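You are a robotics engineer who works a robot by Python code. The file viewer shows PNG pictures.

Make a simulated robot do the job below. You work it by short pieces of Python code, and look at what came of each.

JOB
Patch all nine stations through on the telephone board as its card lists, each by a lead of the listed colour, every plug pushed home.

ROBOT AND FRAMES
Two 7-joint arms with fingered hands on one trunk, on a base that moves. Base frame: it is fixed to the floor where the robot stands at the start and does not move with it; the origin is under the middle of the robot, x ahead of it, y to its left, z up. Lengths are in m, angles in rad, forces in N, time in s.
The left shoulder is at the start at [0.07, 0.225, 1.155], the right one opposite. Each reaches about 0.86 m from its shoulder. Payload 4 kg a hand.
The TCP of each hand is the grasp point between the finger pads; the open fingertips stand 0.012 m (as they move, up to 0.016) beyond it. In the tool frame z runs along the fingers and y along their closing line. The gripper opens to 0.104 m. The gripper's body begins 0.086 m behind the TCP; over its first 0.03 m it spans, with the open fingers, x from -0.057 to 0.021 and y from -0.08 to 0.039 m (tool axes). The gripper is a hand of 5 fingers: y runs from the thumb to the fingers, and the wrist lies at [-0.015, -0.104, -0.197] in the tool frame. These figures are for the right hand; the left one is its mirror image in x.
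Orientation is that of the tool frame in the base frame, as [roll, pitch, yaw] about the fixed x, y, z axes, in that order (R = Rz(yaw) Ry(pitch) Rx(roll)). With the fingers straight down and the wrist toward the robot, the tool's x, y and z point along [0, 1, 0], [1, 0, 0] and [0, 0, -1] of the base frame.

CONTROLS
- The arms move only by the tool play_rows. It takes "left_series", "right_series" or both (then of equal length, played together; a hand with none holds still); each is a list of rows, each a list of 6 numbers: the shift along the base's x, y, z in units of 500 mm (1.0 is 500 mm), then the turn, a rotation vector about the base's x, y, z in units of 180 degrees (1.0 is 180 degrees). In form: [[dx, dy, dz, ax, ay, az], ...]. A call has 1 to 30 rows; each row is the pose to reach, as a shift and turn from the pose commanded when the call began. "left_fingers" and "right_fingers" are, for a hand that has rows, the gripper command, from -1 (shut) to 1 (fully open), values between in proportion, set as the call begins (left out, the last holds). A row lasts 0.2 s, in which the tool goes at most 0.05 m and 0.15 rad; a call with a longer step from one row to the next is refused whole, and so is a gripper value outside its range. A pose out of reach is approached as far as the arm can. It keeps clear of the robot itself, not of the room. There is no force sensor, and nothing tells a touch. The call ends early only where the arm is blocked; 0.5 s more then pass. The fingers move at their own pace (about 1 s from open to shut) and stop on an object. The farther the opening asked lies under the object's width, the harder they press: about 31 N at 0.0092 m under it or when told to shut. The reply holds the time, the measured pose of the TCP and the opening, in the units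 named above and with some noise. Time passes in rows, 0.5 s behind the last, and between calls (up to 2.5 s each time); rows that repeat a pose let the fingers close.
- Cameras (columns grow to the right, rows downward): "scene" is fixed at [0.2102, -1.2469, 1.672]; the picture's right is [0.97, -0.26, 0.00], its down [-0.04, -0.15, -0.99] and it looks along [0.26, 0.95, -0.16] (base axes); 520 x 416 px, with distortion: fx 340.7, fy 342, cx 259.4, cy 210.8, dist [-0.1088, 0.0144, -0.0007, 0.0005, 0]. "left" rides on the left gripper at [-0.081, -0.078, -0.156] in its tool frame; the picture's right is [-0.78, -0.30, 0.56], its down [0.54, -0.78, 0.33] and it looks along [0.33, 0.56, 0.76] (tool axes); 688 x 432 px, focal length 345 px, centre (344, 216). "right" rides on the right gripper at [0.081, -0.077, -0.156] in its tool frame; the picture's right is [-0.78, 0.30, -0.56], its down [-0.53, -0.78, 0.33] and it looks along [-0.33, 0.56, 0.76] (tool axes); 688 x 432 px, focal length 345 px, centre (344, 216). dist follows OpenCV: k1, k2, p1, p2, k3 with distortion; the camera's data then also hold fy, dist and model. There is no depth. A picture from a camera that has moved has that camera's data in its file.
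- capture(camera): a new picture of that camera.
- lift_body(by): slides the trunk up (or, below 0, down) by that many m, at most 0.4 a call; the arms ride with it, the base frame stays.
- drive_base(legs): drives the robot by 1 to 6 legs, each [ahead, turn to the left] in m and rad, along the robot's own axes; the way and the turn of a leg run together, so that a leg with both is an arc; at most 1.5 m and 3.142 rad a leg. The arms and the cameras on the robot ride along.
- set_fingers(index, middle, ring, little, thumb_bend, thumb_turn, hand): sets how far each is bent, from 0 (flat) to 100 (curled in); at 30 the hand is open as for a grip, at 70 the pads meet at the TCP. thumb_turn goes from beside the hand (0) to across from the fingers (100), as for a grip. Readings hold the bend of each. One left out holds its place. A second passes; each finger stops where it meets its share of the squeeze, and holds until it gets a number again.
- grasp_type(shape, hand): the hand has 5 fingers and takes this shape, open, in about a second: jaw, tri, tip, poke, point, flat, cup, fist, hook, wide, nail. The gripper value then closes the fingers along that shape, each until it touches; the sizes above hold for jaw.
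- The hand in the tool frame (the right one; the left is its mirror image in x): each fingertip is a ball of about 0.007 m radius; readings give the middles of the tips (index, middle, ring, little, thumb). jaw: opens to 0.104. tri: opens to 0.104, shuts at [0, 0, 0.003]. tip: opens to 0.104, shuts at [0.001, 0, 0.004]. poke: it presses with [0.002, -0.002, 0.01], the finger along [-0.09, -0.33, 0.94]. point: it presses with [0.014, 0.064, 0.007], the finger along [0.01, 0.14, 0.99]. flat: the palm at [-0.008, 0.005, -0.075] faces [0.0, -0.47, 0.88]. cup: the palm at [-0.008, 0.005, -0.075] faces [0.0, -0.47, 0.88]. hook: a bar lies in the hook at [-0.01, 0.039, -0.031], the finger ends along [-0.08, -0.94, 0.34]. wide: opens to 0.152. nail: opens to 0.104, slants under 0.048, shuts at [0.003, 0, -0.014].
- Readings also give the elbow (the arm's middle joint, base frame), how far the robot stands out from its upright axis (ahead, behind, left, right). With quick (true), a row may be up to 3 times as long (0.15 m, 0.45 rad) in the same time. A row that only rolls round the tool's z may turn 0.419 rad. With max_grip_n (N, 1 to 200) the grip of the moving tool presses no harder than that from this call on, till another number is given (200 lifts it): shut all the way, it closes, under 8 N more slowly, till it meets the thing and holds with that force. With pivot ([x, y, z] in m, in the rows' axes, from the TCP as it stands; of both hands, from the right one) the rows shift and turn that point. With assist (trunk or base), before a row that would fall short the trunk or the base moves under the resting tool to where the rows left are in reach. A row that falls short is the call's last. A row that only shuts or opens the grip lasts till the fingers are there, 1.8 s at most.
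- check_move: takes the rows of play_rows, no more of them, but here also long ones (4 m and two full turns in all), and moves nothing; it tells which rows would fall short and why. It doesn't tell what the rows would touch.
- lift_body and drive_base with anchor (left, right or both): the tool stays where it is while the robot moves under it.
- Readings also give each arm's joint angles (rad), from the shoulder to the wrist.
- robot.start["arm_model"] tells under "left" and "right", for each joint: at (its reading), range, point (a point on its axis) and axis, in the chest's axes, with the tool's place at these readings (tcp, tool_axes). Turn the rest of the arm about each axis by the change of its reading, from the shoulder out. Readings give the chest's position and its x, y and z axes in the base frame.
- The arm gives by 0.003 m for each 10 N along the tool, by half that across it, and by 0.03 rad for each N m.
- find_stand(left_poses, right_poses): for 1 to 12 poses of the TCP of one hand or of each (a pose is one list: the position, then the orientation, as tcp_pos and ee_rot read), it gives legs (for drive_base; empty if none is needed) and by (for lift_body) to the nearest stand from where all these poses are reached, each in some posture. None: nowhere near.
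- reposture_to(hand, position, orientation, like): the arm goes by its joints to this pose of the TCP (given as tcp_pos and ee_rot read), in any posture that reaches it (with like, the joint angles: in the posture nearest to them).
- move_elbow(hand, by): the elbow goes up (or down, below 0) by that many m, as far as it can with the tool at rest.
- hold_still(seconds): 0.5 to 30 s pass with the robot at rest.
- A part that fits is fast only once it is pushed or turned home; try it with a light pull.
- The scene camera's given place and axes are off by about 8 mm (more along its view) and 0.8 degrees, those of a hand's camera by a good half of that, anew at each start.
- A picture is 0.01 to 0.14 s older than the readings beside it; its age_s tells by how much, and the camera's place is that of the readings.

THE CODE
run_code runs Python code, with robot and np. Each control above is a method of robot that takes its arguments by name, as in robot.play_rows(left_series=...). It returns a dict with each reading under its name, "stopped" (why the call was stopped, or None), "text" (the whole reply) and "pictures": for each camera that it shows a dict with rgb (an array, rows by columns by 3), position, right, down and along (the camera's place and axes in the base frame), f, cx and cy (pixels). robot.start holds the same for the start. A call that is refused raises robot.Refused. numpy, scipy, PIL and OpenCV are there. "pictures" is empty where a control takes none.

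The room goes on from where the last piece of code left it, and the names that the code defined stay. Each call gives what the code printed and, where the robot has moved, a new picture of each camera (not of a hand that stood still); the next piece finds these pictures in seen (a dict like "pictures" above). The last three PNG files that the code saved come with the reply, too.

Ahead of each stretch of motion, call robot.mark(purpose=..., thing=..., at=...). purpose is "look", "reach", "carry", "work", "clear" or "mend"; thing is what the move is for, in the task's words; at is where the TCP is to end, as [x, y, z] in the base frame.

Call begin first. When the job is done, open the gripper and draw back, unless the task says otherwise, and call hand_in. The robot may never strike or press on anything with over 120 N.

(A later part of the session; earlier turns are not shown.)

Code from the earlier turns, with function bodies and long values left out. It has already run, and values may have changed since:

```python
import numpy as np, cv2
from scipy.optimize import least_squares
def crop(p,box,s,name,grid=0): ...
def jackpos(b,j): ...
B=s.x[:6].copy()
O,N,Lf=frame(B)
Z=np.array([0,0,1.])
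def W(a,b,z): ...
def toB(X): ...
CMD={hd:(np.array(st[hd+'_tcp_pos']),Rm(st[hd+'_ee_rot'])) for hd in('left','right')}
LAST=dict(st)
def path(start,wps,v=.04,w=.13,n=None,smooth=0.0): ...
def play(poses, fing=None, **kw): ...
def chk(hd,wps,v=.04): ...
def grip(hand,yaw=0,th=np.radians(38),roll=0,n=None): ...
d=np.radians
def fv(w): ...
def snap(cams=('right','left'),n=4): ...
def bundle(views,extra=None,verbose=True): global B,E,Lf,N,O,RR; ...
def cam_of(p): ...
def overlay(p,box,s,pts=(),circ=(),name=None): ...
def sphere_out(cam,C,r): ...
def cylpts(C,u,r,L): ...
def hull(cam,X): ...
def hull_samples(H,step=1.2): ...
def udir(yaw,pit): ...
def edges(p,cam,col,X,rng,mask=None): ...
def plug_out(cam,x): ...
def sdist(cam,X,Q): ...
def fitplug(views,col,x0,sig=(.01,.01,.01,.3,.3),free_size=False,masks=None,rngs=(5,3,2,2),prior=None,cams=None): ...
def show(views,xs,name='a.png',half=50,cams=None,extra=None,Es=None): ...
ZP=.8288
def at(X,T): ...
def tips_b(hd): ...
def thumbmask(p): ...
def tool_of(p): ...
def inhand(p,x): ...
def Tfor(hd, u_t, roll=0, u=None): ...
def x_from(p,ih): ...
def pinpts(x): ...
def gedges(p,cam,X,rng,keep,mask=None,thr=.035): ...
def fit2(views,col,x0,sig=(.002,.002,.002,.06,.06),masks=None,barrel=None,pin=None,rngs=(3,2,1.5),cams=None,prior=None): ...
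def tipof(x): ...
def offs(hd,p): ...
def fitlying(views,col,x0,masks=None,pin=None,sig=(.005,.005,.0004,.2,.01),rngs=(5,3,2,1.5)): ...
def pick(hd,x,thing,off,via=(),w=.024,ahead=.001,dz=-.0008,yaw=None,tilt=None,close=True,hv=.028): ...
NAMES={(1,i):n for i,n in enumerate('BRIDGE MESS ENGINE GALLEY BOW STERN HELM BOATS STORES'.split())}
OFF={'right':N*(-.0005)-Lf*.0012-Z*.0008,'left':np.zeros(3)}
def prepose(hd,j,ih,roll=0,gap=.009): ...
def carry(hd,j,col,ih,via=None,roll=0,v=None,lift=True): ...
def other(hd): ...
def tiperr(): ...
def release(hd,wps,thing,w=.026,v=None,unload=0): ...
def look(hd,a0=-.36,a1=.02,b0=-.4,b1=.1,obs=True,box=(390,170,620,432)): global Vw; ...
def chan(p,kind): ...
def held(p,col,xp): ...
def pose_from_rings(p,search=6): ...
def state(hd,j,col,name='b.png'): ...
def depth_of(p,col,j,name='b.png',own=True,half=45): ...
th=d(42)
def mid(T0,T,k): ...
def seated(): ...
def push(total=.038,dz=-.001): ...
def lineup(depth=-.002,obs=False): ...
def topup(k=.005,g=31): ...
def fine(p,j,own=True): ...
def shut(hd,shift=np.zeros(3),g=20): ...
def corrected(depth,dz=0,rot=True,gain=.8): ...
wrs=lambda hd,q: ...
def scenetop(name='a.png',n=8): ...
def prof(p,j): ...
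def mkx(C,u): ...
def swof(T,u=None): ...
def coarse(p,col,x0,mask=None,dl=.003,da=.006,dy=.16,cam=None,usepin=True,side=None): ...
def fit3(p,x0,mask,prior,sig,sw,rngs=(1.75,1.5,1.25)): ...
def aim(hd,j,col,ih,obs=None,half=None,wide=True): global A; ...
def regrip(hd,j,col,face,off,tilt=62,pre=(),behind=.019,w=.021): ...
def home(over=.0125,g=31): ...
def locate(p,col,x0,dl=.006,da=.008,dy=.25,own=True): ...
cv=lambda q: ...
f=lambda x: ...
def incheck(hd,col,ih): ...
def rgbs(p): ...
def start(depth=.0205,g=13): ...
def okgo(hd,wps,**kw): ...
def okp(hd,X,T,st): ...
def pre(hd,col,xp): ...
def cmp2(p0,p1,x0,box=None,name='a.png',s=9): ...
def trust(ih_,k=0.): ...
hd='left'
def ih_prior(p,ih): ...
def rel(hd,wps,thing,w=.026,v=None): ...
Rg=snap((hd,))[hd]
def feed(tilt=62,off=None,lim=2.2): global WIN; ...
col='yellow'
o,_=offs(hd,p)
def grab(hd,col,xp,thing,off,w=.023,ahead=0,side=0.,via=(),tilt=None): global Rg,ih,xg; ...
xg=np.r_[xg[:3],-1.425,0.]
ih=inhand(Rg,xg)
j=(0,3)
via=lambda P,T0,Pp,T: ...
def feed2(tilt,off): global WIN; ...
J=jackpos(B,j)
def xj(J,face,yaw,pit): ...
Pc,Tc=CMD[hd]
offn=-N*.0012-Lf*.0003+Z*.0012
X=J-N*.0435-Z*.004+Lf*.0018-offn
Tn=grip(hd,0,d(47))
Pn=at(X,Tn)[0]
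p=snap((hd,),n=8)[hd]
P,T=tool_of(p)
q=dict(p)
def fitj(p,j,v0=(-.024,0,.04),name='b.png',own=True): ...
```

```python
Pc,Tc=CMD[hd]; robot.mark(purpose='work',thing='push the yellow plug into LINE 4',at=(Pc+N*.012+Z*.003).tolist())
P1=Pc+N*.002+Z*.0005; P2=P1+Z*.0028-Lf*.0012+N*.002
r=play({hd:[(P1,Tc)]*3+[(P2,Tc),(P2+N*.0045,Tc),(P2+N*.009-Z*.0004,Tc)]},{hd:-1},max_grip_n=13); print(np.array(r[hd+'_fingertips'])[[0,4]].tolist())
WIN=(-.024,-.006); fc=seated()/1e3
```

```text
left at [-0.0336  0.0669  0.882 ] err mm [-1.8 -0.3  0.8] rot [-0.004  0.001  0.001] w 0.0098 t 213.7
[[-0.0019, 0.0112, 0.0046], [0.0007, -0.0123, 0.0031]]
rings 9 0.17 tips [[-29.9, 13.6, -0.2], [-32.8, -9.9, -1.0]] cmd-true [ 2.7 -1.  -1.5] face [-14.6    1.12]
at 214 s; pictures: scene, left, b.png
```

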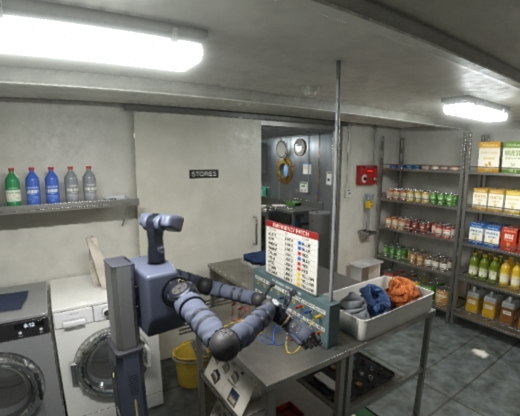

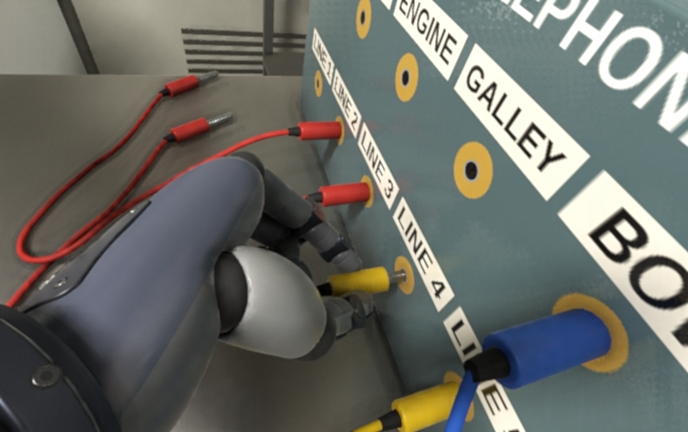

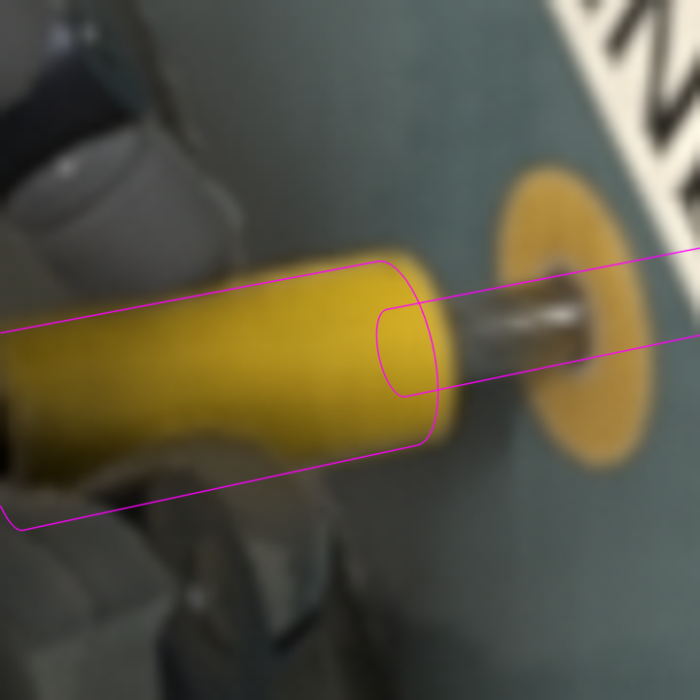

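```python
P,T=CMD[hd]; WIN=(-.018,-.008); regrip(hd,j,col,-.013,-Lf*.0015+Z*.0008-N*.0008,pre=[(P-N*.002,T)],tilt=62)
v=fitj(A['preg'],j,(-.013,0,.02),name='a.png'); A['face']=v[0]*1e3-.5; A['tp']=A['tp']+[0,-.0018,0]; print(A['tp'],A['face'])
if -16<A['face']<-9 and abs(A['tp'][2]+.001)<.0025 and abs(A['tp'][1])<.003: WIN=(-.012,.0021); home()
```

```text
left at [-0.0348  0.0678  0.8813] err mm [-0.5 -0.1  0.5] rot [-0.004 -0.001  0.001] w 0.021 t 215.4
regrip rings 9 tips [[-31.6, 19.0, -0.6], [-32.9, -15.0, -0.9]] face (-14.2, 1.25)
fitj [-0.0131  0.0038 -0.0093  0.0071  0.0313] 86
[-0.0322  0.0002 -0.0008] -13.595075085628164
left at [-0.0195  0.0664  0.8825] err mm [-10.9  -1.4   3.9] rot [-0.006 -0.001  0.003] w 0.006 t 218.0
rings 9 0.15 tips [[-16.2, 11.7, 1.2], [-19.4, -8.9, -0.4]] cmd-true [11.8  0.2 -4.5] face [2.   0.98]
fine (array([ -0.83, -31.14,   6.93,  -0.  ,  -0.  ]), 46)
at 218 s; pictures: scene, left, c.png, a.png, b.png
```

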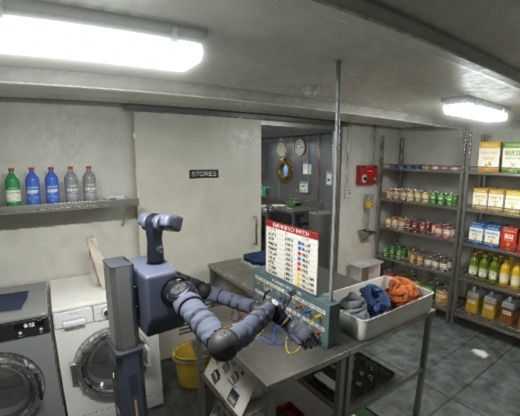

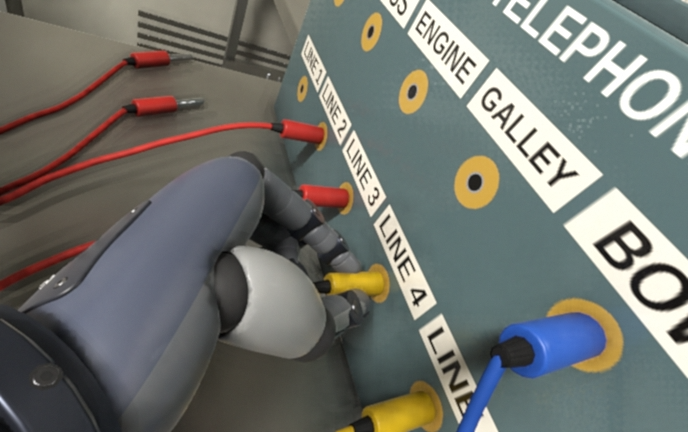

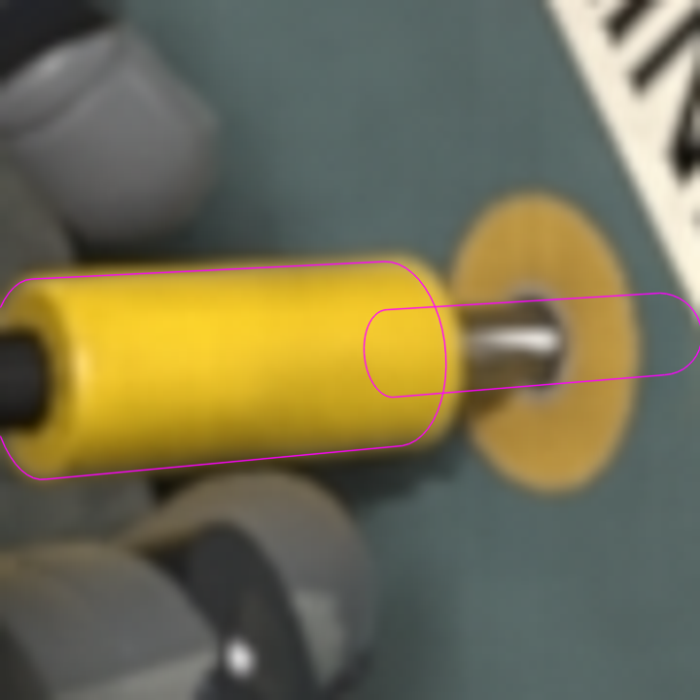

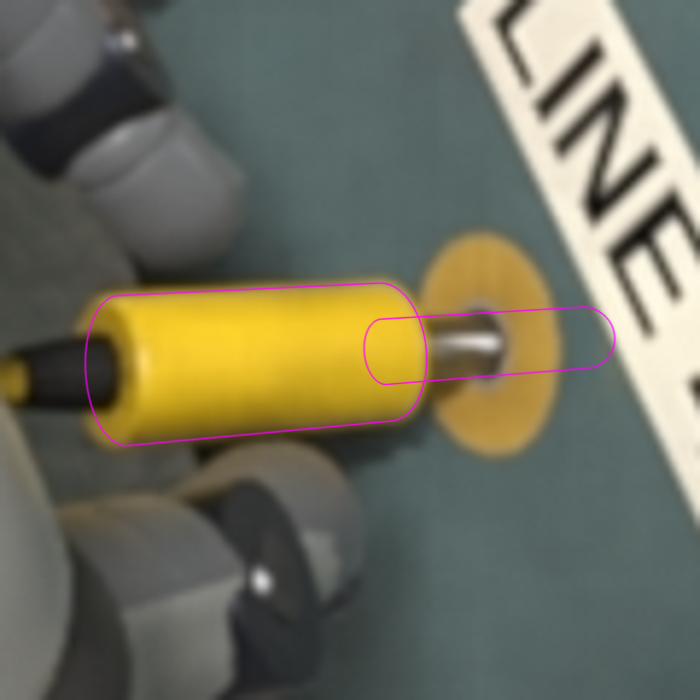

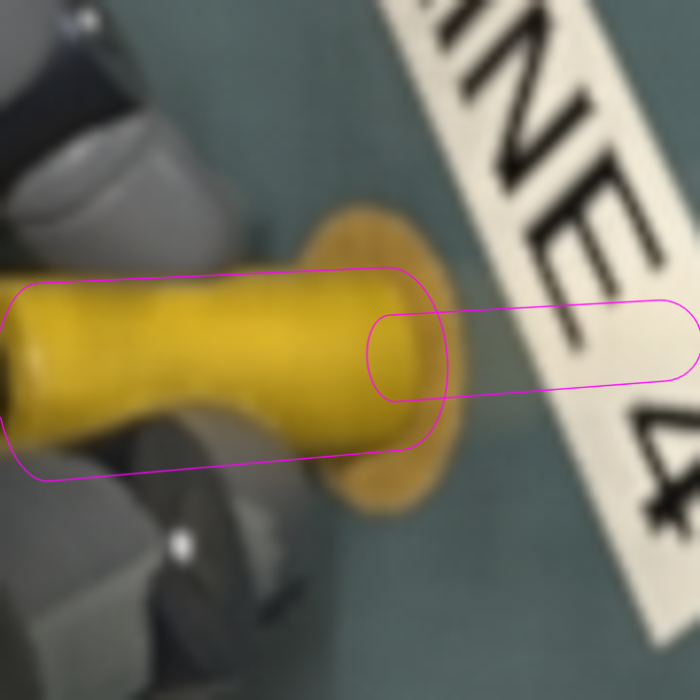

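```python
col='red'; p=A['pin']; xa=locate(p,col,(-.118,.346,.58),dl=.009,dy=.3); xb=locate(p,col,(-.114,.274,.5),dl=.009,dy=.3)
P,T=CMD[hd]; Tn=grip(hd,xa[3],th); u=udir(xa[3],0); Xh=W(xa[0],xa[1],ZP)
wps=[(W(-.085,.08,.93),mid(T,Tn,.2)),(W(-.13,.2,.935),mid(T,Tn,.6)),at(Xh-u*.04+Z*.07-np.cross(Z,u)*.008,Tn)]
print(chk(hd,wps+[at(Xh,Tn)])[:300])
rel(hd,wps,'the yellow plug in LINE 4',w=.024,v=[.03,.045,.04])
look(hd,b0=.1,b1=.42,obs=False); xp=locate(Vw[hd],col,(xa[0],xa[1],xa[3])); o,_=offs(hd,Vw[hd]); print(o@N,o@Lf,o[2],len(Vw[hd]['rings']))
```

```text
lying [-0.1184  0.346   0.8284  0.5859 -0.0038] [(78, 33)]
lying [-0.1135  0.2732  0.8283  0.495   0.0027] [(94, 27)]
left hand would fall short: row 3, 4, 5, 6, 7, 8, 9, 10 (row 3: the arm would meet the robot's body; short by 0.006 m and 0.017 rad; another posture of the arm reaches the last pose; with assist the robot looks for a place from which the rows are in reach)
left fingertips at the last pose, as now be
left hand would fall short: row 3, 4, 5, 6, 7, 8, 9 (row 3: the arm would meet the robot's body; short by 0.005 m and 0.017 rad; the last pose is in reach with the trunk moved by -0.15 m; with assist the robot looks for a place from which the rows are in reach)
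left fingertips at the last pose, as now bent (base frame): [[0.52, 0.607, 0.9], [0.499, 0.561, 0.941], [0.49, 0.546, 0.935], [0.484, 0.53
Traceback (most recent call last):
  File "code143", line 5, in <module>
    rel(hd,wps,'the yellow plug in LINE 4',w=.024,v=[.03,.045,.04])
    ~~~^^^^^^^^^^^^^^^^^^^^^^^^^^^^^^^^^^^^^^^^^^^^^^^^^^^^^^^^^^^^
  File "code122", line 4, in rel
    if not t.startswith('every row'): print(t[:400]); raise SystemExit('not in reach')
                                                      ^^^^^^^^^^^^^^^^^^^^^^^^^^^^^^^^
SystemExit: not in reach
at 218 s; pictures: scene, a.png
```

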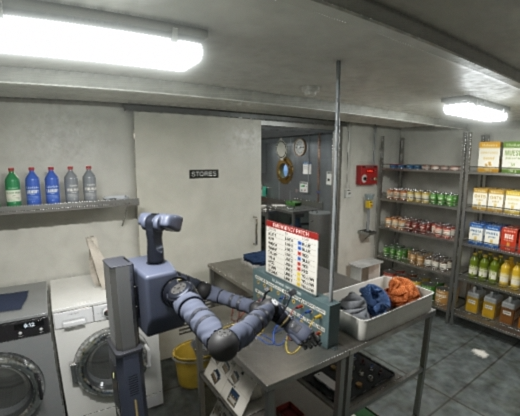

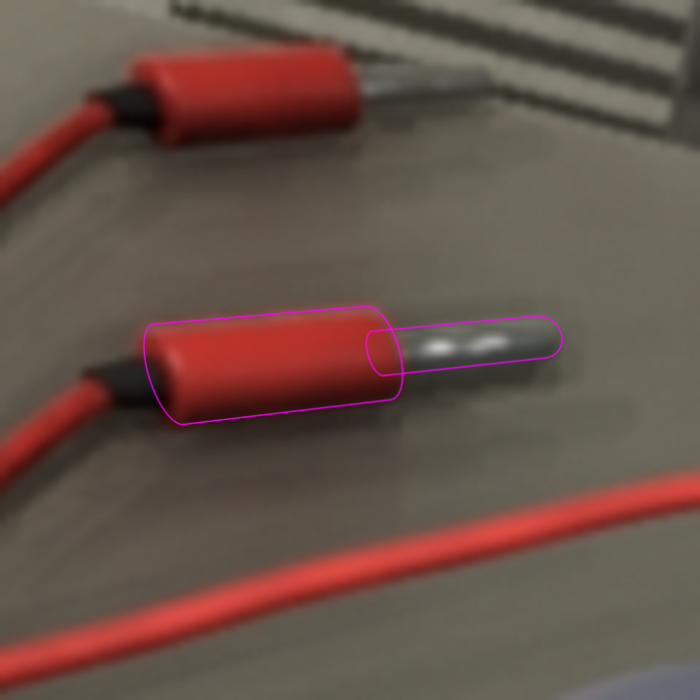

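```python
print(LAST['left_joint angles'],LAST['left_elbow'],LAST['robot x, y, heading'])
T0=grip(hd,0,d(50)); T1_=grip(hd,0,th)
for yw in(xa[3],.45,.3):
    Tn=grip(hd,yw,th); u=udir(yw,0)
    wps=[(P-N*.022+Z*.018,T),(W(-.07,.11,.925),T0),(W(-.11,.22,.93),T1_),at(Xh-u*.03+Z*.07-np.cross(Z,u)*.008,Tn)]
    print(yw,chk(hd,wps+[at(Xh,Tn)])[:330])
```

```text
[1.065, -0.216, -1.442, 0.974, -0.124, -1.747, 3.002] [0.3614, 0.4488, 0.998] [0.0907, 0.1847, 0.411]
0.5859142509588177 left hand would fall short: row 10 (row 10: the arm would meet the robot's body; short by 0.021 m and 0.105 rad; another posture of the arm reaches the last pose; with assist the robot looks for a place from which the rows are in reach)
left fingertips at the last pose, as now bent (base frame): [[0.538, 0.643, 0.83], [0.517, 0.
0.45 every row is in reach
left fingertips at the last pose, as now bent (base frame): [[0.539, 0.644, 0.83], [0.512, 0.601, 0.871], [0.501, 0.588, 0.865], [0.494, 0.578, 0.861], [0.551, 0.626, 0.83]]
0.3 every row is in reach
left fingertips at the last pose, as now bent (base frame): [[0.54, 0.645, 0.83], [0.508, 0.607, 0.871], [0.495, 0.595, 0.865], [0.486, 0.586, 0.861], [0.55, 0.626, 0.83]]
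at 218 s; pictures: scene
```

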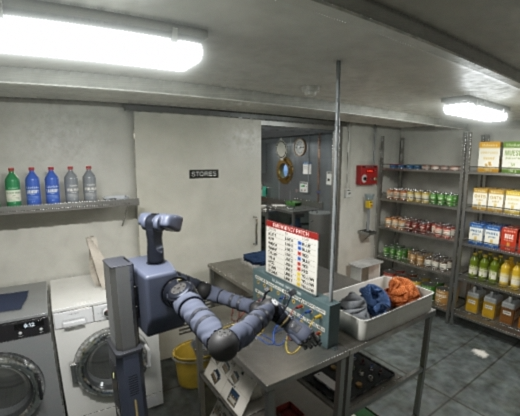

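```python
yw=.45; Tn=grip(hd,yw,th); u=udir(yw,0)
wps=[(W(-.07,.11,.925),T0),(W(-.11,.22,.93),T1_),at(Xh-u*.03+Z*.07-np.cross(Z,u)*.012,Tn)]
rel(hd,wps,'the yellow plug in LINE 4',w=.024,v=[.03,.045,.04])
look(hd,b0=.1,b1=.42,obs=False); xp=locate(Vw[hd],col,(xa[0],xa[1],xa[3])); o,_=offs(hd,Vw[hd]); print(o@N,o@Lf,o[2],len(Vw[hd]['rings']))
```

```text
left at [-0.0208  0.0671  0.8817] err mm [-2.4 -0.6  1.8] rot [-0.002 -0.004  0.005] w 0.0055 t 218.8
left at [-0.1425  0.3214  0.9013] err mm [ 0.  -0.2 -0.1] rot [-0.003  0.003 -0.006] w 0.0249 t 221.8
lying [-0.1158  0.3446  0.8288  0.6154  0.0001] [(52, 47)]
6.091303892597506e-05 -0.00031147672768751163 0.0009547819867024021 0
at 222 s; pictures: scene, right, left, b.png, a.png
```

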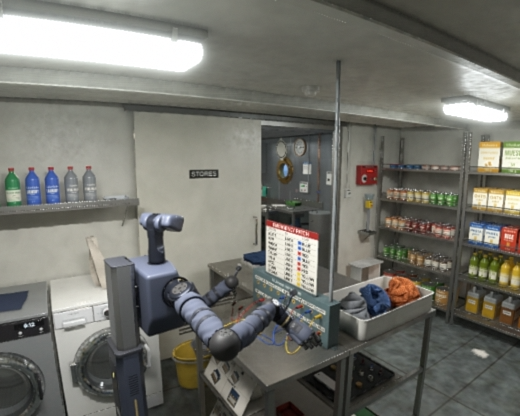

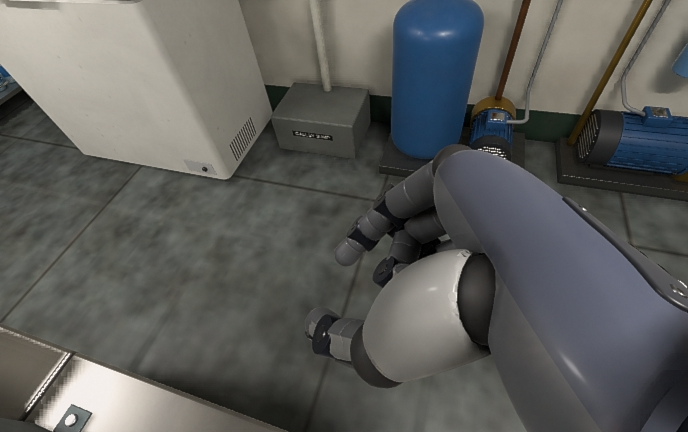

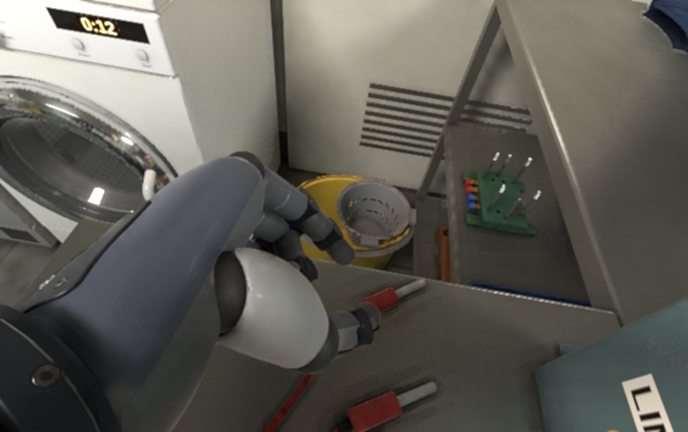

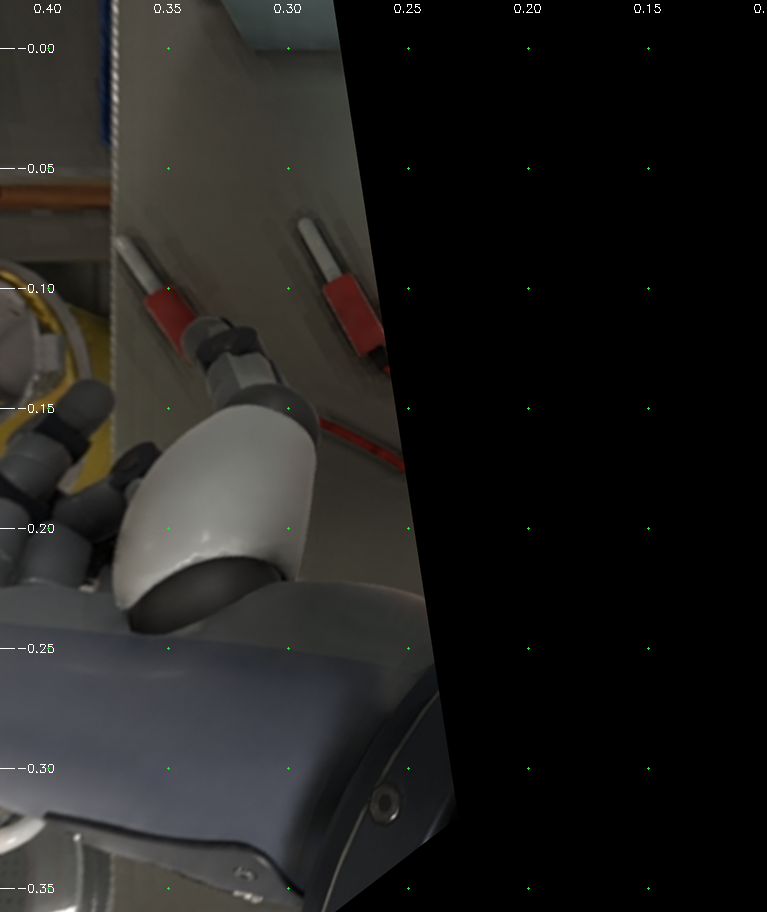

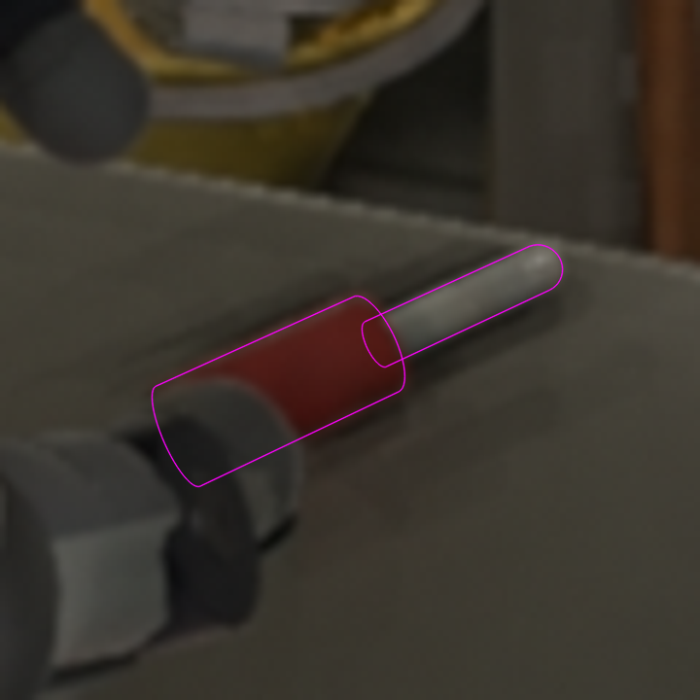

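```python
def grab(hd,col,xp,thing,off,w=.023,ahead=0,side=0.,via=(),tilt=None,yaw=None):
    global Rg,ih,xg
    s=np.cross(Z,udir(xp[3],0)); bias=.0018 if hd=='left' else 0.
    Tq=grip(hd,xp[3] if yaw is None else yaw,th if tilt is None else tilt); Xq=W(xp[0],xp[1],ZP)
    t=chk(hd,list(via)+[at(Xq+Z*.028,Tq),at(Xq-Z*.002,Tq)])
    if not t.startswith('every'): print(t[:300]); return False
    pick(hd,xp,thing,off-s*(bias+side),w=w,ahead=ahead,dz=-.0008,close=False,via=via,tilt=tilt,yaw=yaw)
    x_,tp,u,s_=pre(hd,col,xp)
    if abs(tp[1]-bias)>.004 or tp[2]>.0019 or abs(tp[0])>.005: print('check tips'); return False
    shut(hd,-s_*(tp[1]-bias)*.7); Rg=snap((hd,))[hd]; pose_from_rings(Rg); ih=held(Rg,col,x_); xg=x_from(Rg,ih); return True
print(grab(hd,col,xp,'the red plug for GALLEY',-N*.0002-Lf*.0003+Z*.0013,w=.024,yaw=.45))
```

```text
left at [-0.1186  0.3439  0.8318] err mm [ 0.3 -1.9  2.5] rot [-0.001 -0.003 -0.002] w 0.0249 t 223.1
tips [[-0.1245, 0.3636, 0.8288], [-0.1077, 0.3271, 0.8297]]
rings 0 plug [-0.1161  0.3438  0.8287  0.6192  0.0024] [(84, 67)] tips(along,left,up) [[4.3, 20.8, 0.6], [-3.0, -18.6, 1.4]] off [ 0.3 -2.1  3. ]
left at [-0.1191  0.3455  0.8315] err mm [ 0.1 -0.7  2.2] rot [-0.001 -0.003  0.   ] w 0.0055 t 224.0
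[[-0.0006, 0.0119, 0.0051], [-0.0016, -0.0137, 0.0043]]
held [-0.116   0.3447  0.8289  0.6176 -0.0097] [(67, 64)] ih (array([ 0.0001, -0.0024,  0.0039]), array([-0.7249,  0.1665,  0.6685])) tips-plug (along,left,up) mm 1.7 1.2 0.2
True
at 224 s; pictures: scene, left, c.png
```

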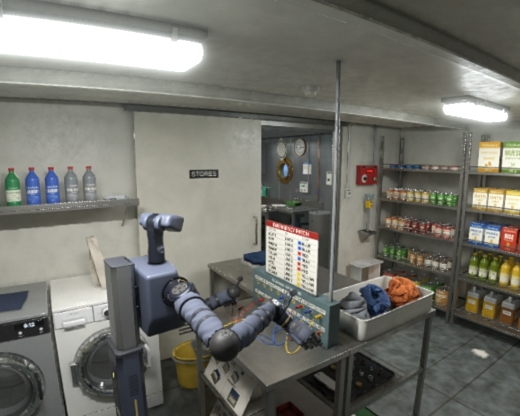

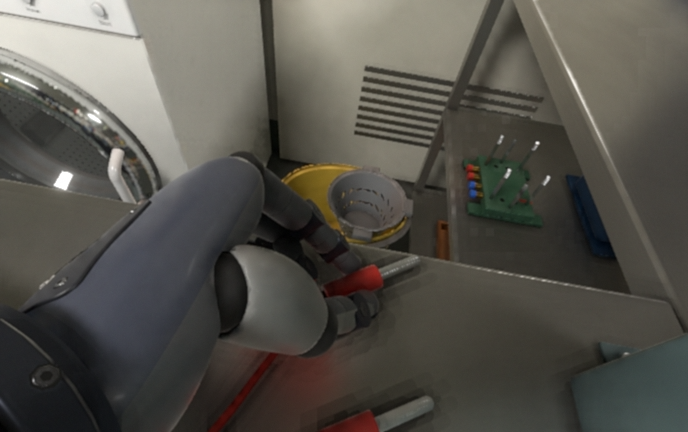

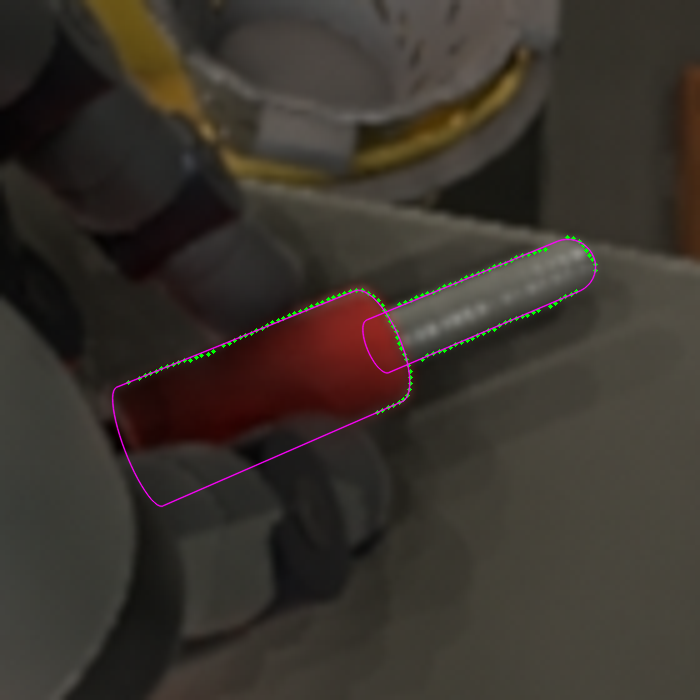

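```python
j=(1,3); Pp,Tp=prepose(hd,j,ih); P,T0=CMD[hd]
via=lambda P,T0,Pp,T:[(W(-.13,.325,.90),mid(T0,T,.2)),(W(-.14,.25,.965),mid(T0,T,.7)),(W(-.12,.12,.972),T),(Pp-N*.035+Lf*.006,T)]
t=chk(hd,via(P,T0,Pp,Tp)+[(Pp,Tp),(Pp+N*.045,Tp)]); print(t[:300],NAMES[j]); assert t.startswith('every')
OFF['left']=-N*.001+Z*.0012
carry(hd,j,col,ih,via=via,roll=0,v=[.028,.035,.035,.03,.02]); cmp2(Rg,A['p'],xg,name='b.png'); s=scenetop('c.png')
```

```text
every row is in reach
left fingertips at the last pose, as now bent (base frame): [[0.738, 0.419, 0.965], [0.698, 0.397, 0.997], [0.681, 0.391, 0.993], [0.669, 0.389, 0.989], [0.741, 0.394, 0.966]] GALLEY
left at [-0.0542  0.0681  0.9671] err mm [ 1.  -0.5 -0.6] rot [-0.001 -0.    -0.004] w 0.0095 t 227.5
[[-0.0013, 0.0104, 0.0044], [-0.0022, -0.0118, 0.003]]
rings (array([-2.2, -0.2,  0.5,  0.9,  0.3, -0.2]), 0.19) 9
pred tip [-8.8  0.5 -1.5] [-0.0035  0.0014]
    [-9.3 -2.1 -2.1] [-0.0638 -0.0085] (1.62, 1.11, 97) [-0.0004  0.0002 -0.0001 -0.058  -0.0188]
    [-10.   -2.4  -1.2] [-0.0706  0.009 ] (1.53, 1.13, 108) [-0.0011  0.0001 -0.     -0.0674 -0.0025]
    [-10.   -2.5  -1.1] [-0.0715  0.0113] (1.56, 1.14, 114) [-0.0011  0.0001 -0.     -0.0686 -0.0003]
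    [-10.   -2.5  -1.1] [-0.0725  0.0123] (1.57, 1.14, 109) [-0.0011  0.0001 -0.     -0.0698  0.0005]
tip [-10.   -2.5  -1.1] [-0.0715  0.0113]
at 227 s; pictures: scene, left, a.png, b.png, c.png
```

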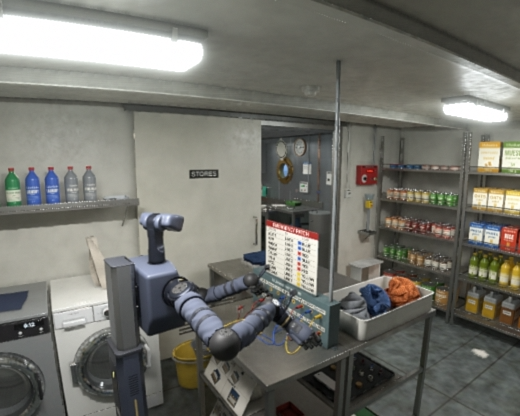

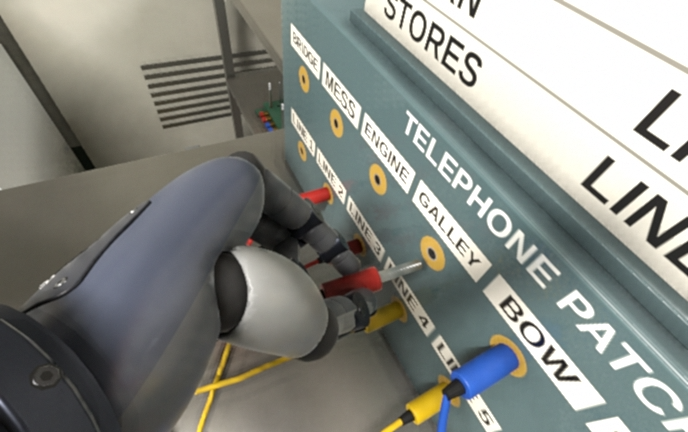

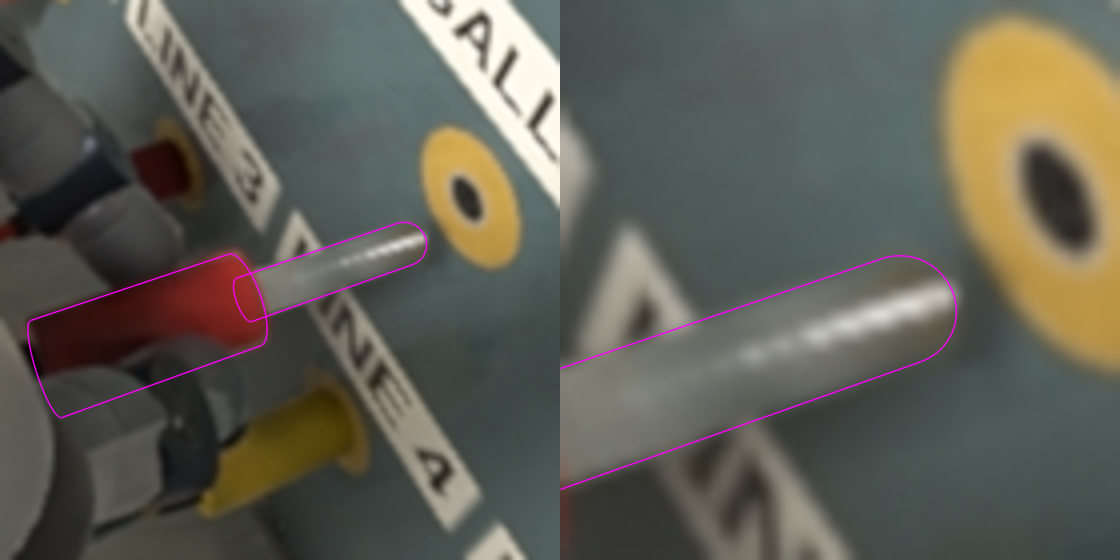

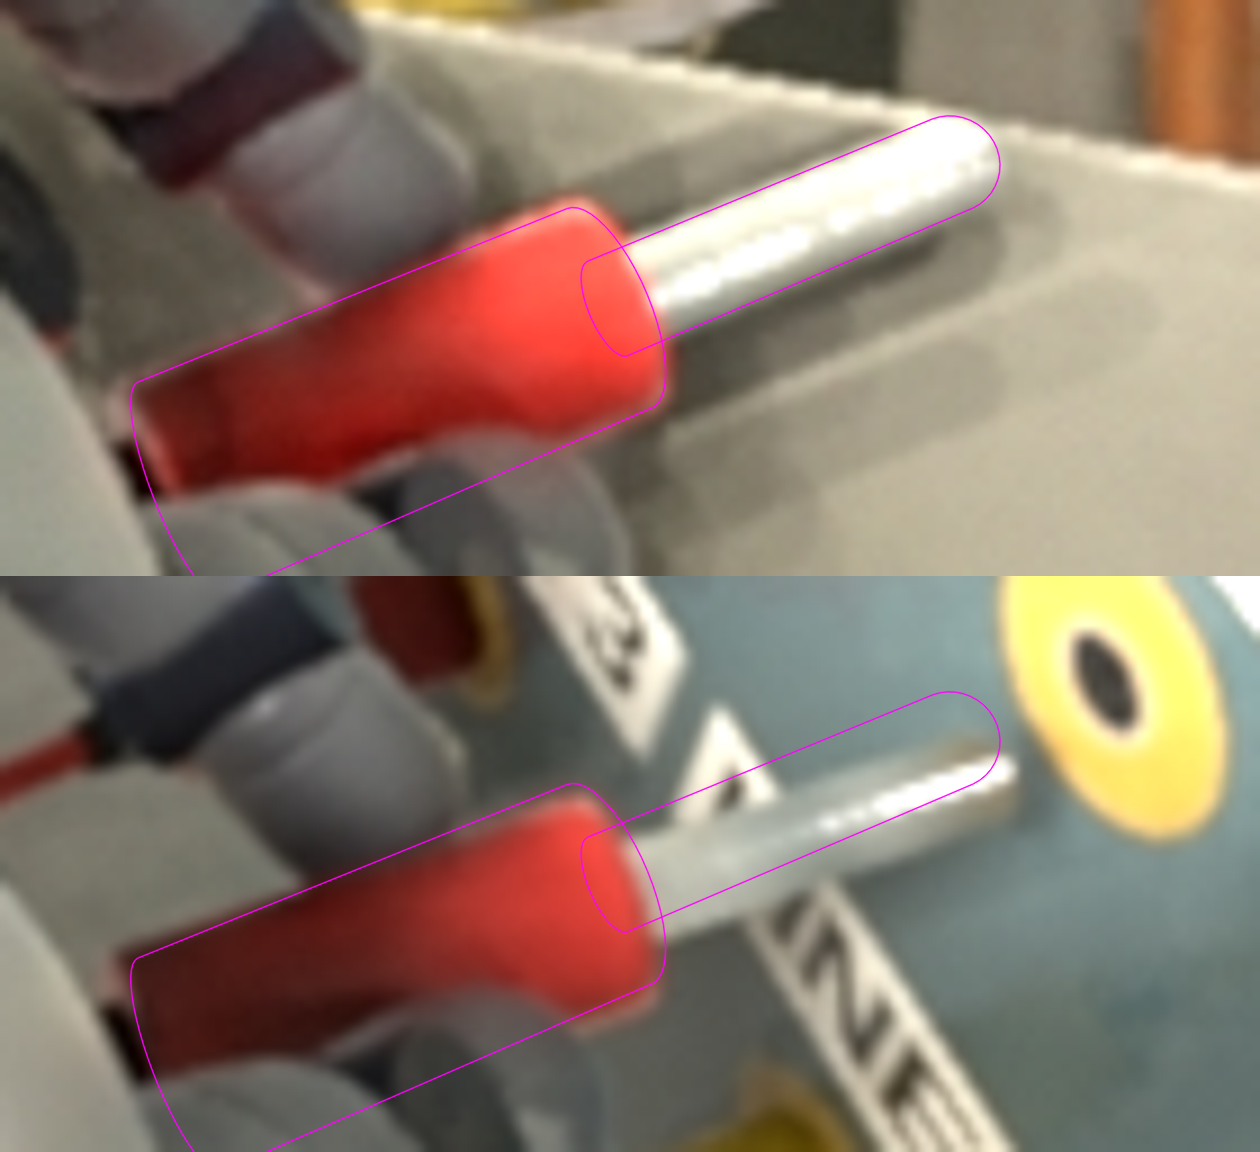

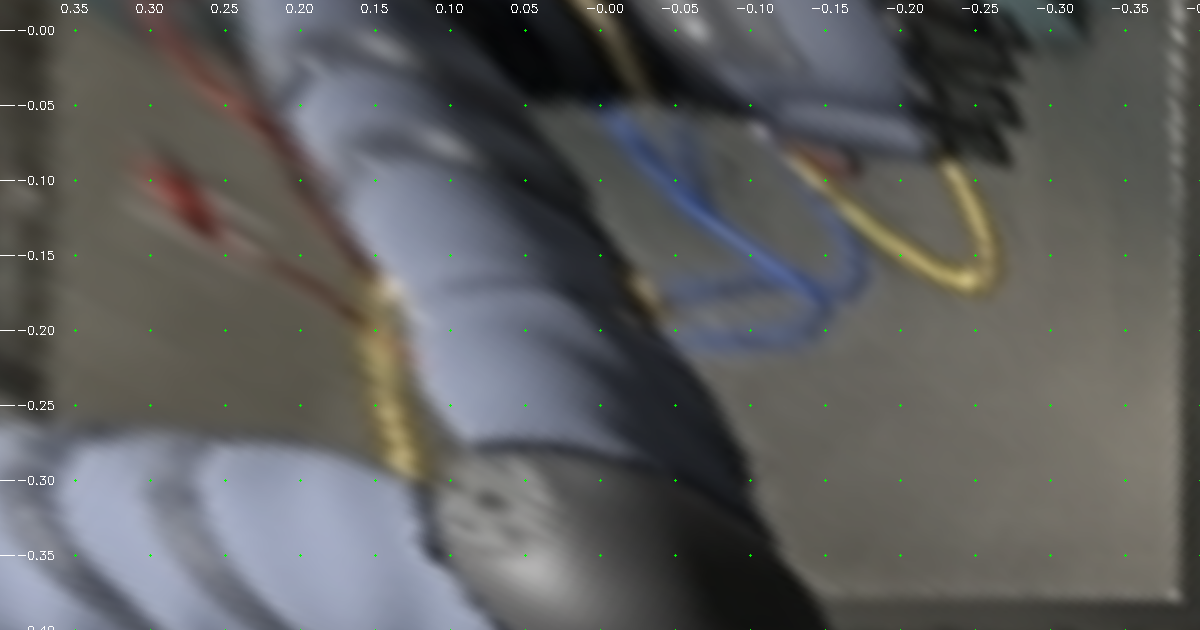

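```python
feed(62,-Lf*.0015+Z*.0008-N*.0008,lim=1.8)
```

```text
left at [-0.0464  0.068   0.9708] err mm [1.  0.1 1.6] rot [ 0.     0.003 -0.001] w 0.0092 t 228.3
rings (array([-1.3,  0.7,  0.9,  0.3,  0.5,  0.8]), 0.21) 6
pred tip [-1.7 -0.6  0.8] [-0.0045 -0.0012]
    [-1.7 -0.1  1.7] [0.0041 0.0215] (1.74, 0.91, 97) [ 0.0001  0.0002 -0.0001  0.0066  0.0234]
    [-1.7 -0.3  2.2] [-0.0003  0.0314] (1.69, 0.92, 102) [ 0.      0.0002 -0.0001  0.0014  0.0329]
    [-1.7 -0.3  2.3] [-0.0006  0.0327] (1.71, 0.92, 105) [-0.      0.0002 -0.0001  0.0009  0.0341]
tip [-1.7 -0.3  2.3] [-0.0006  0.0327]
not centred
at 228 s; pictures: scene, left, a.png
```

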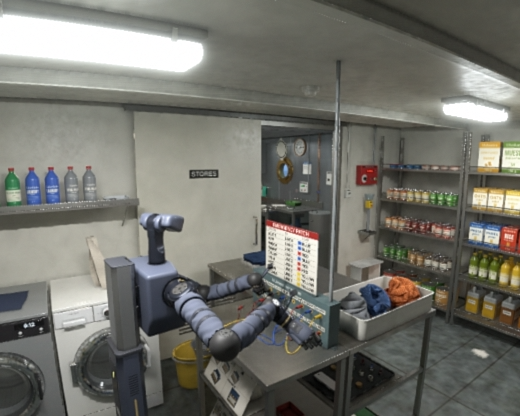

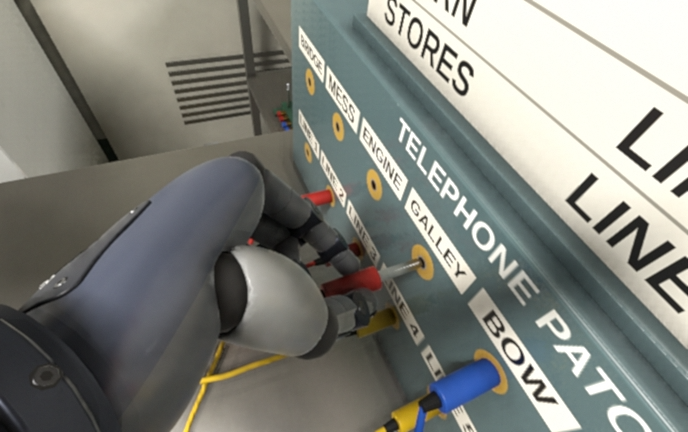

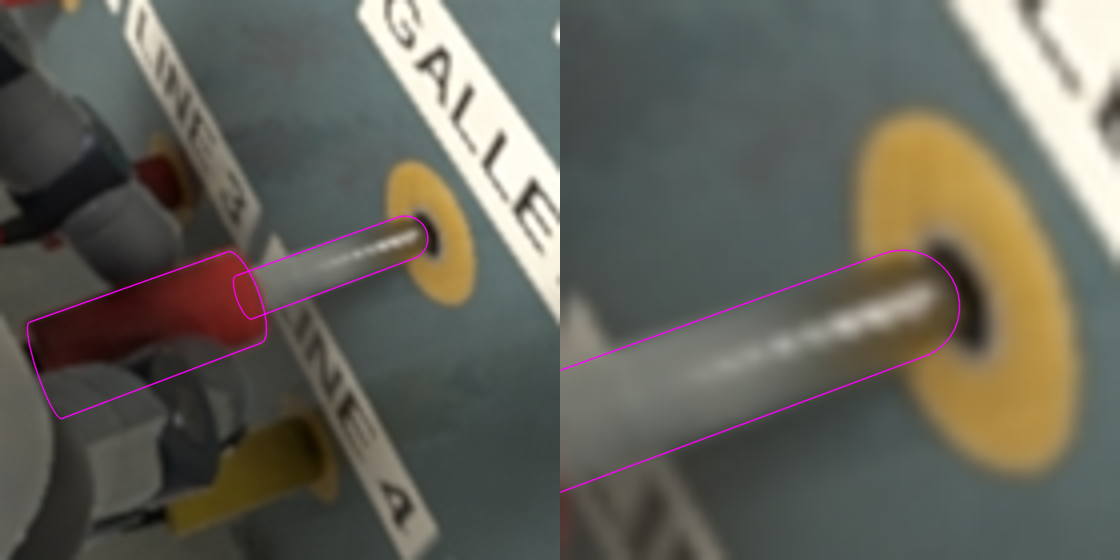

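```python
def start(depth=.0205,g=13):
    hd=A['hd']; e=tiperr()/1e3; big=np.linalg.norm(e[1:])>.0015
    P1,T=corrected(min(e[0]+.001,-.001) if big else min(e[0]+.003,0.001)); P2,_=corrected(depth,dz=-.0012)
    robot.mark(purpose='work',thing='push the %s plug into %s'%(A['col'],NAMES[A['j']]),at=(P2+N*.008).tolist())
    r=play({hd:[(P1,T)]+path((P1,T),[(P1+N*.007-Z*.0003,T),(P2,T)],v=[.004,.0065])},max_grip_n=g); print(np.array(r[hd+'_fingertips'])[[0,4]].tolist())
    return seated()
A['x']=(A['cands'][0]+A['cands'][1])/2
feed2(62,-Lf*.0015+Z*.0008-N*.0008)
```

```text
left at [-0.0267  0.0679  0.9697] err mm [-1.5 -0.3  2.2] rot [-0.    -0.004  0.002] w 0.0094 t 229.8
[[-0.0005, 0.01, 0.004], [-0.0012, -0.0124, 0.0021]]
rings 4 0.22 tips [[-24.5, 12.4, 1.1], [-27.5, -9.8, 3.1]] cmd-true [ 3.3 -0.5 -2.3] face [-13.2    2.63]
left at [-0.0333  0.0669  0.966 ] err mm [ 1.2 -1.   0.4] rot [ 0.    -0.002 -0.001] w 0.0202 t 230.9
regrip rings 7 tips [[-30.9, 18.9, -1.8], [-31.8, -15.0, 0.3]] face (-13.6, 2.63)
at 231 s; pictures: scene, left, b.png, c.png
```

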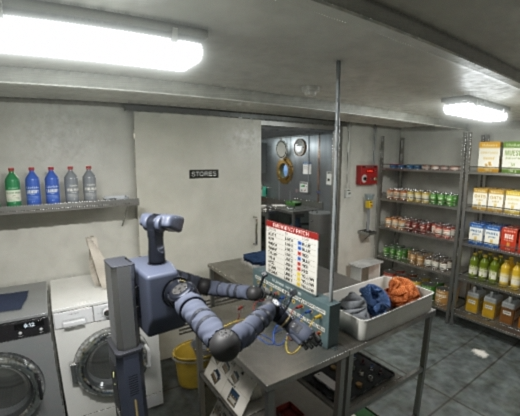

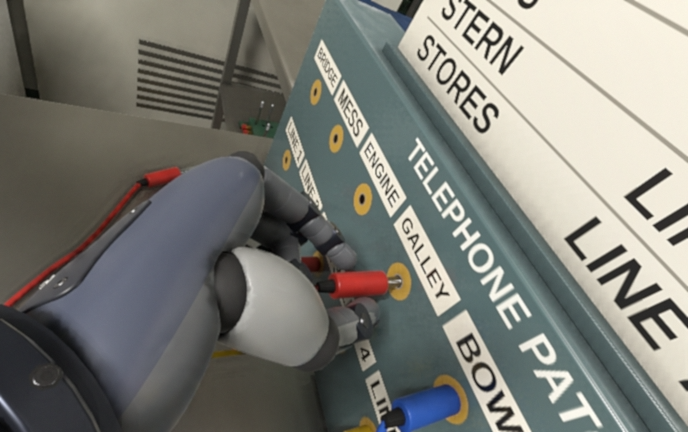

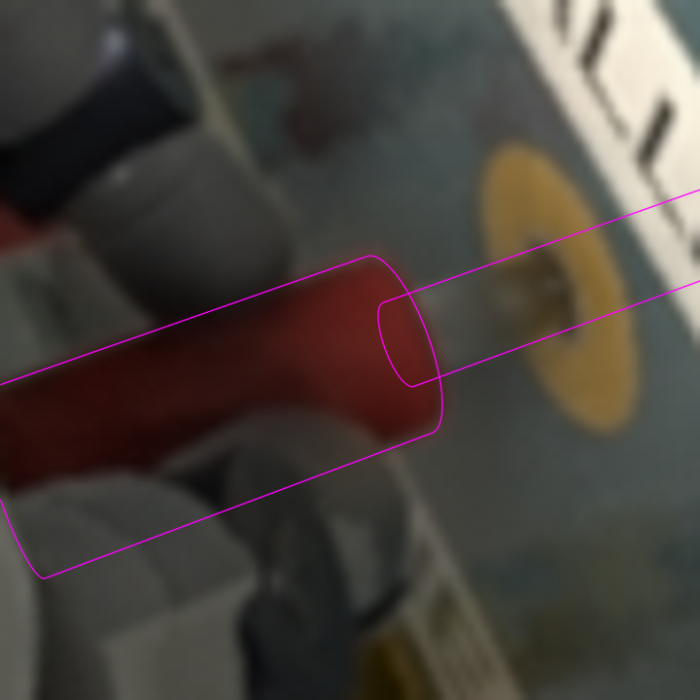

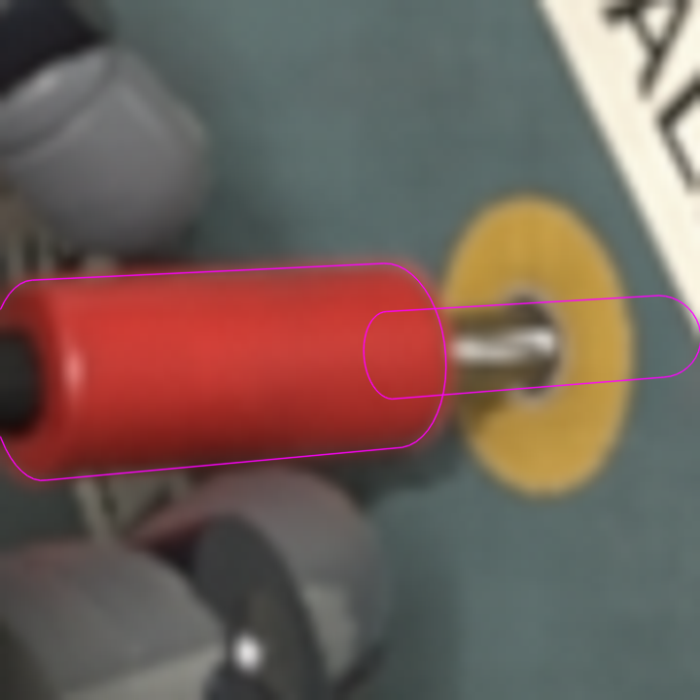

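```python
A['tp']=A['tp']+[0,-.0018,0]; home()
xb=locate(A['pin'],col,(-.114,.274,.5),dl=.009,dy=.3); Xh=W(xb[0],xb[1],ZP); P,T=CMD[hd]
for yw in(.5,.4,.3,.2):
    Tn=grip(hd,yw,th); u=udir(yw,0)
    wps=[(P-N*.022+Z*.018,T),(W(-.08,.11,1.0),T0_:=grip(hd,0,d(50))),(W(-.13,.21,.96),grip(hd,0,th)),at(Xh-u*.03+Z*.07-np.cross(Z,u)*.004,Tn)]
    print(yw,chk(hd,wps+[at(Xh,Tn)])[:200])
```

```text
left at [-0.0175  0.0661  0.9692] err mm [-8.8 -1.6  5.8] rot [ 0.001 -0.002  0.003] w 0.0078 t 233.5
rings 6 0.15 tips [[-14.6, 11.0, 1.5], [-17.7, -9.6, -0.6]] cmd-true [ 9.7  0.3 -5. ] face [-0.8   3.68]
fine (array([ -0.54, -31.68,   6.66,  -0.  ,  -0.  ]), 51)
lying [-0.1142  0.2744  0.8286  0.4951  0.0028] [(80, 34)]
0.5 left hand would fall short: row 8, 9, 10, 11 (row 8: the arm would meet the robot's body; short by 0.018 m and 0.122 rad; another posture of the arm reaches the last pose; with assist the robot looks 
0.4 left hand would fall short: row 8, 9 (row 8: the arm would meet the robot's body; short by 0.018 m and 0.105 rad; another posture of the arm reaches the last pose; with assist the robot looks for a pl
0.3 every row is in reach
left fingertips at the last pose, as now bent (base frame): [[0.567, 0.578, 0.83], [0.535, 0.54, 0.871], [0.522, 0.528, 0.865], [0.512, 0.521, 0.86], [0.576, 0.559, 0.829]]
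0.2 every row is in reach
left fingertips at the last pose, as now bent (base frame): [[0.568, 0.579, 0.83], [0.533, 0.544, 0.871], [0.518, 0.533, 0.865], [0.508, 0.527, 0.86], [0.575, 0.558, 0.829]]
at 234 s; pictures: scene, right, left, b.png, a.png
```

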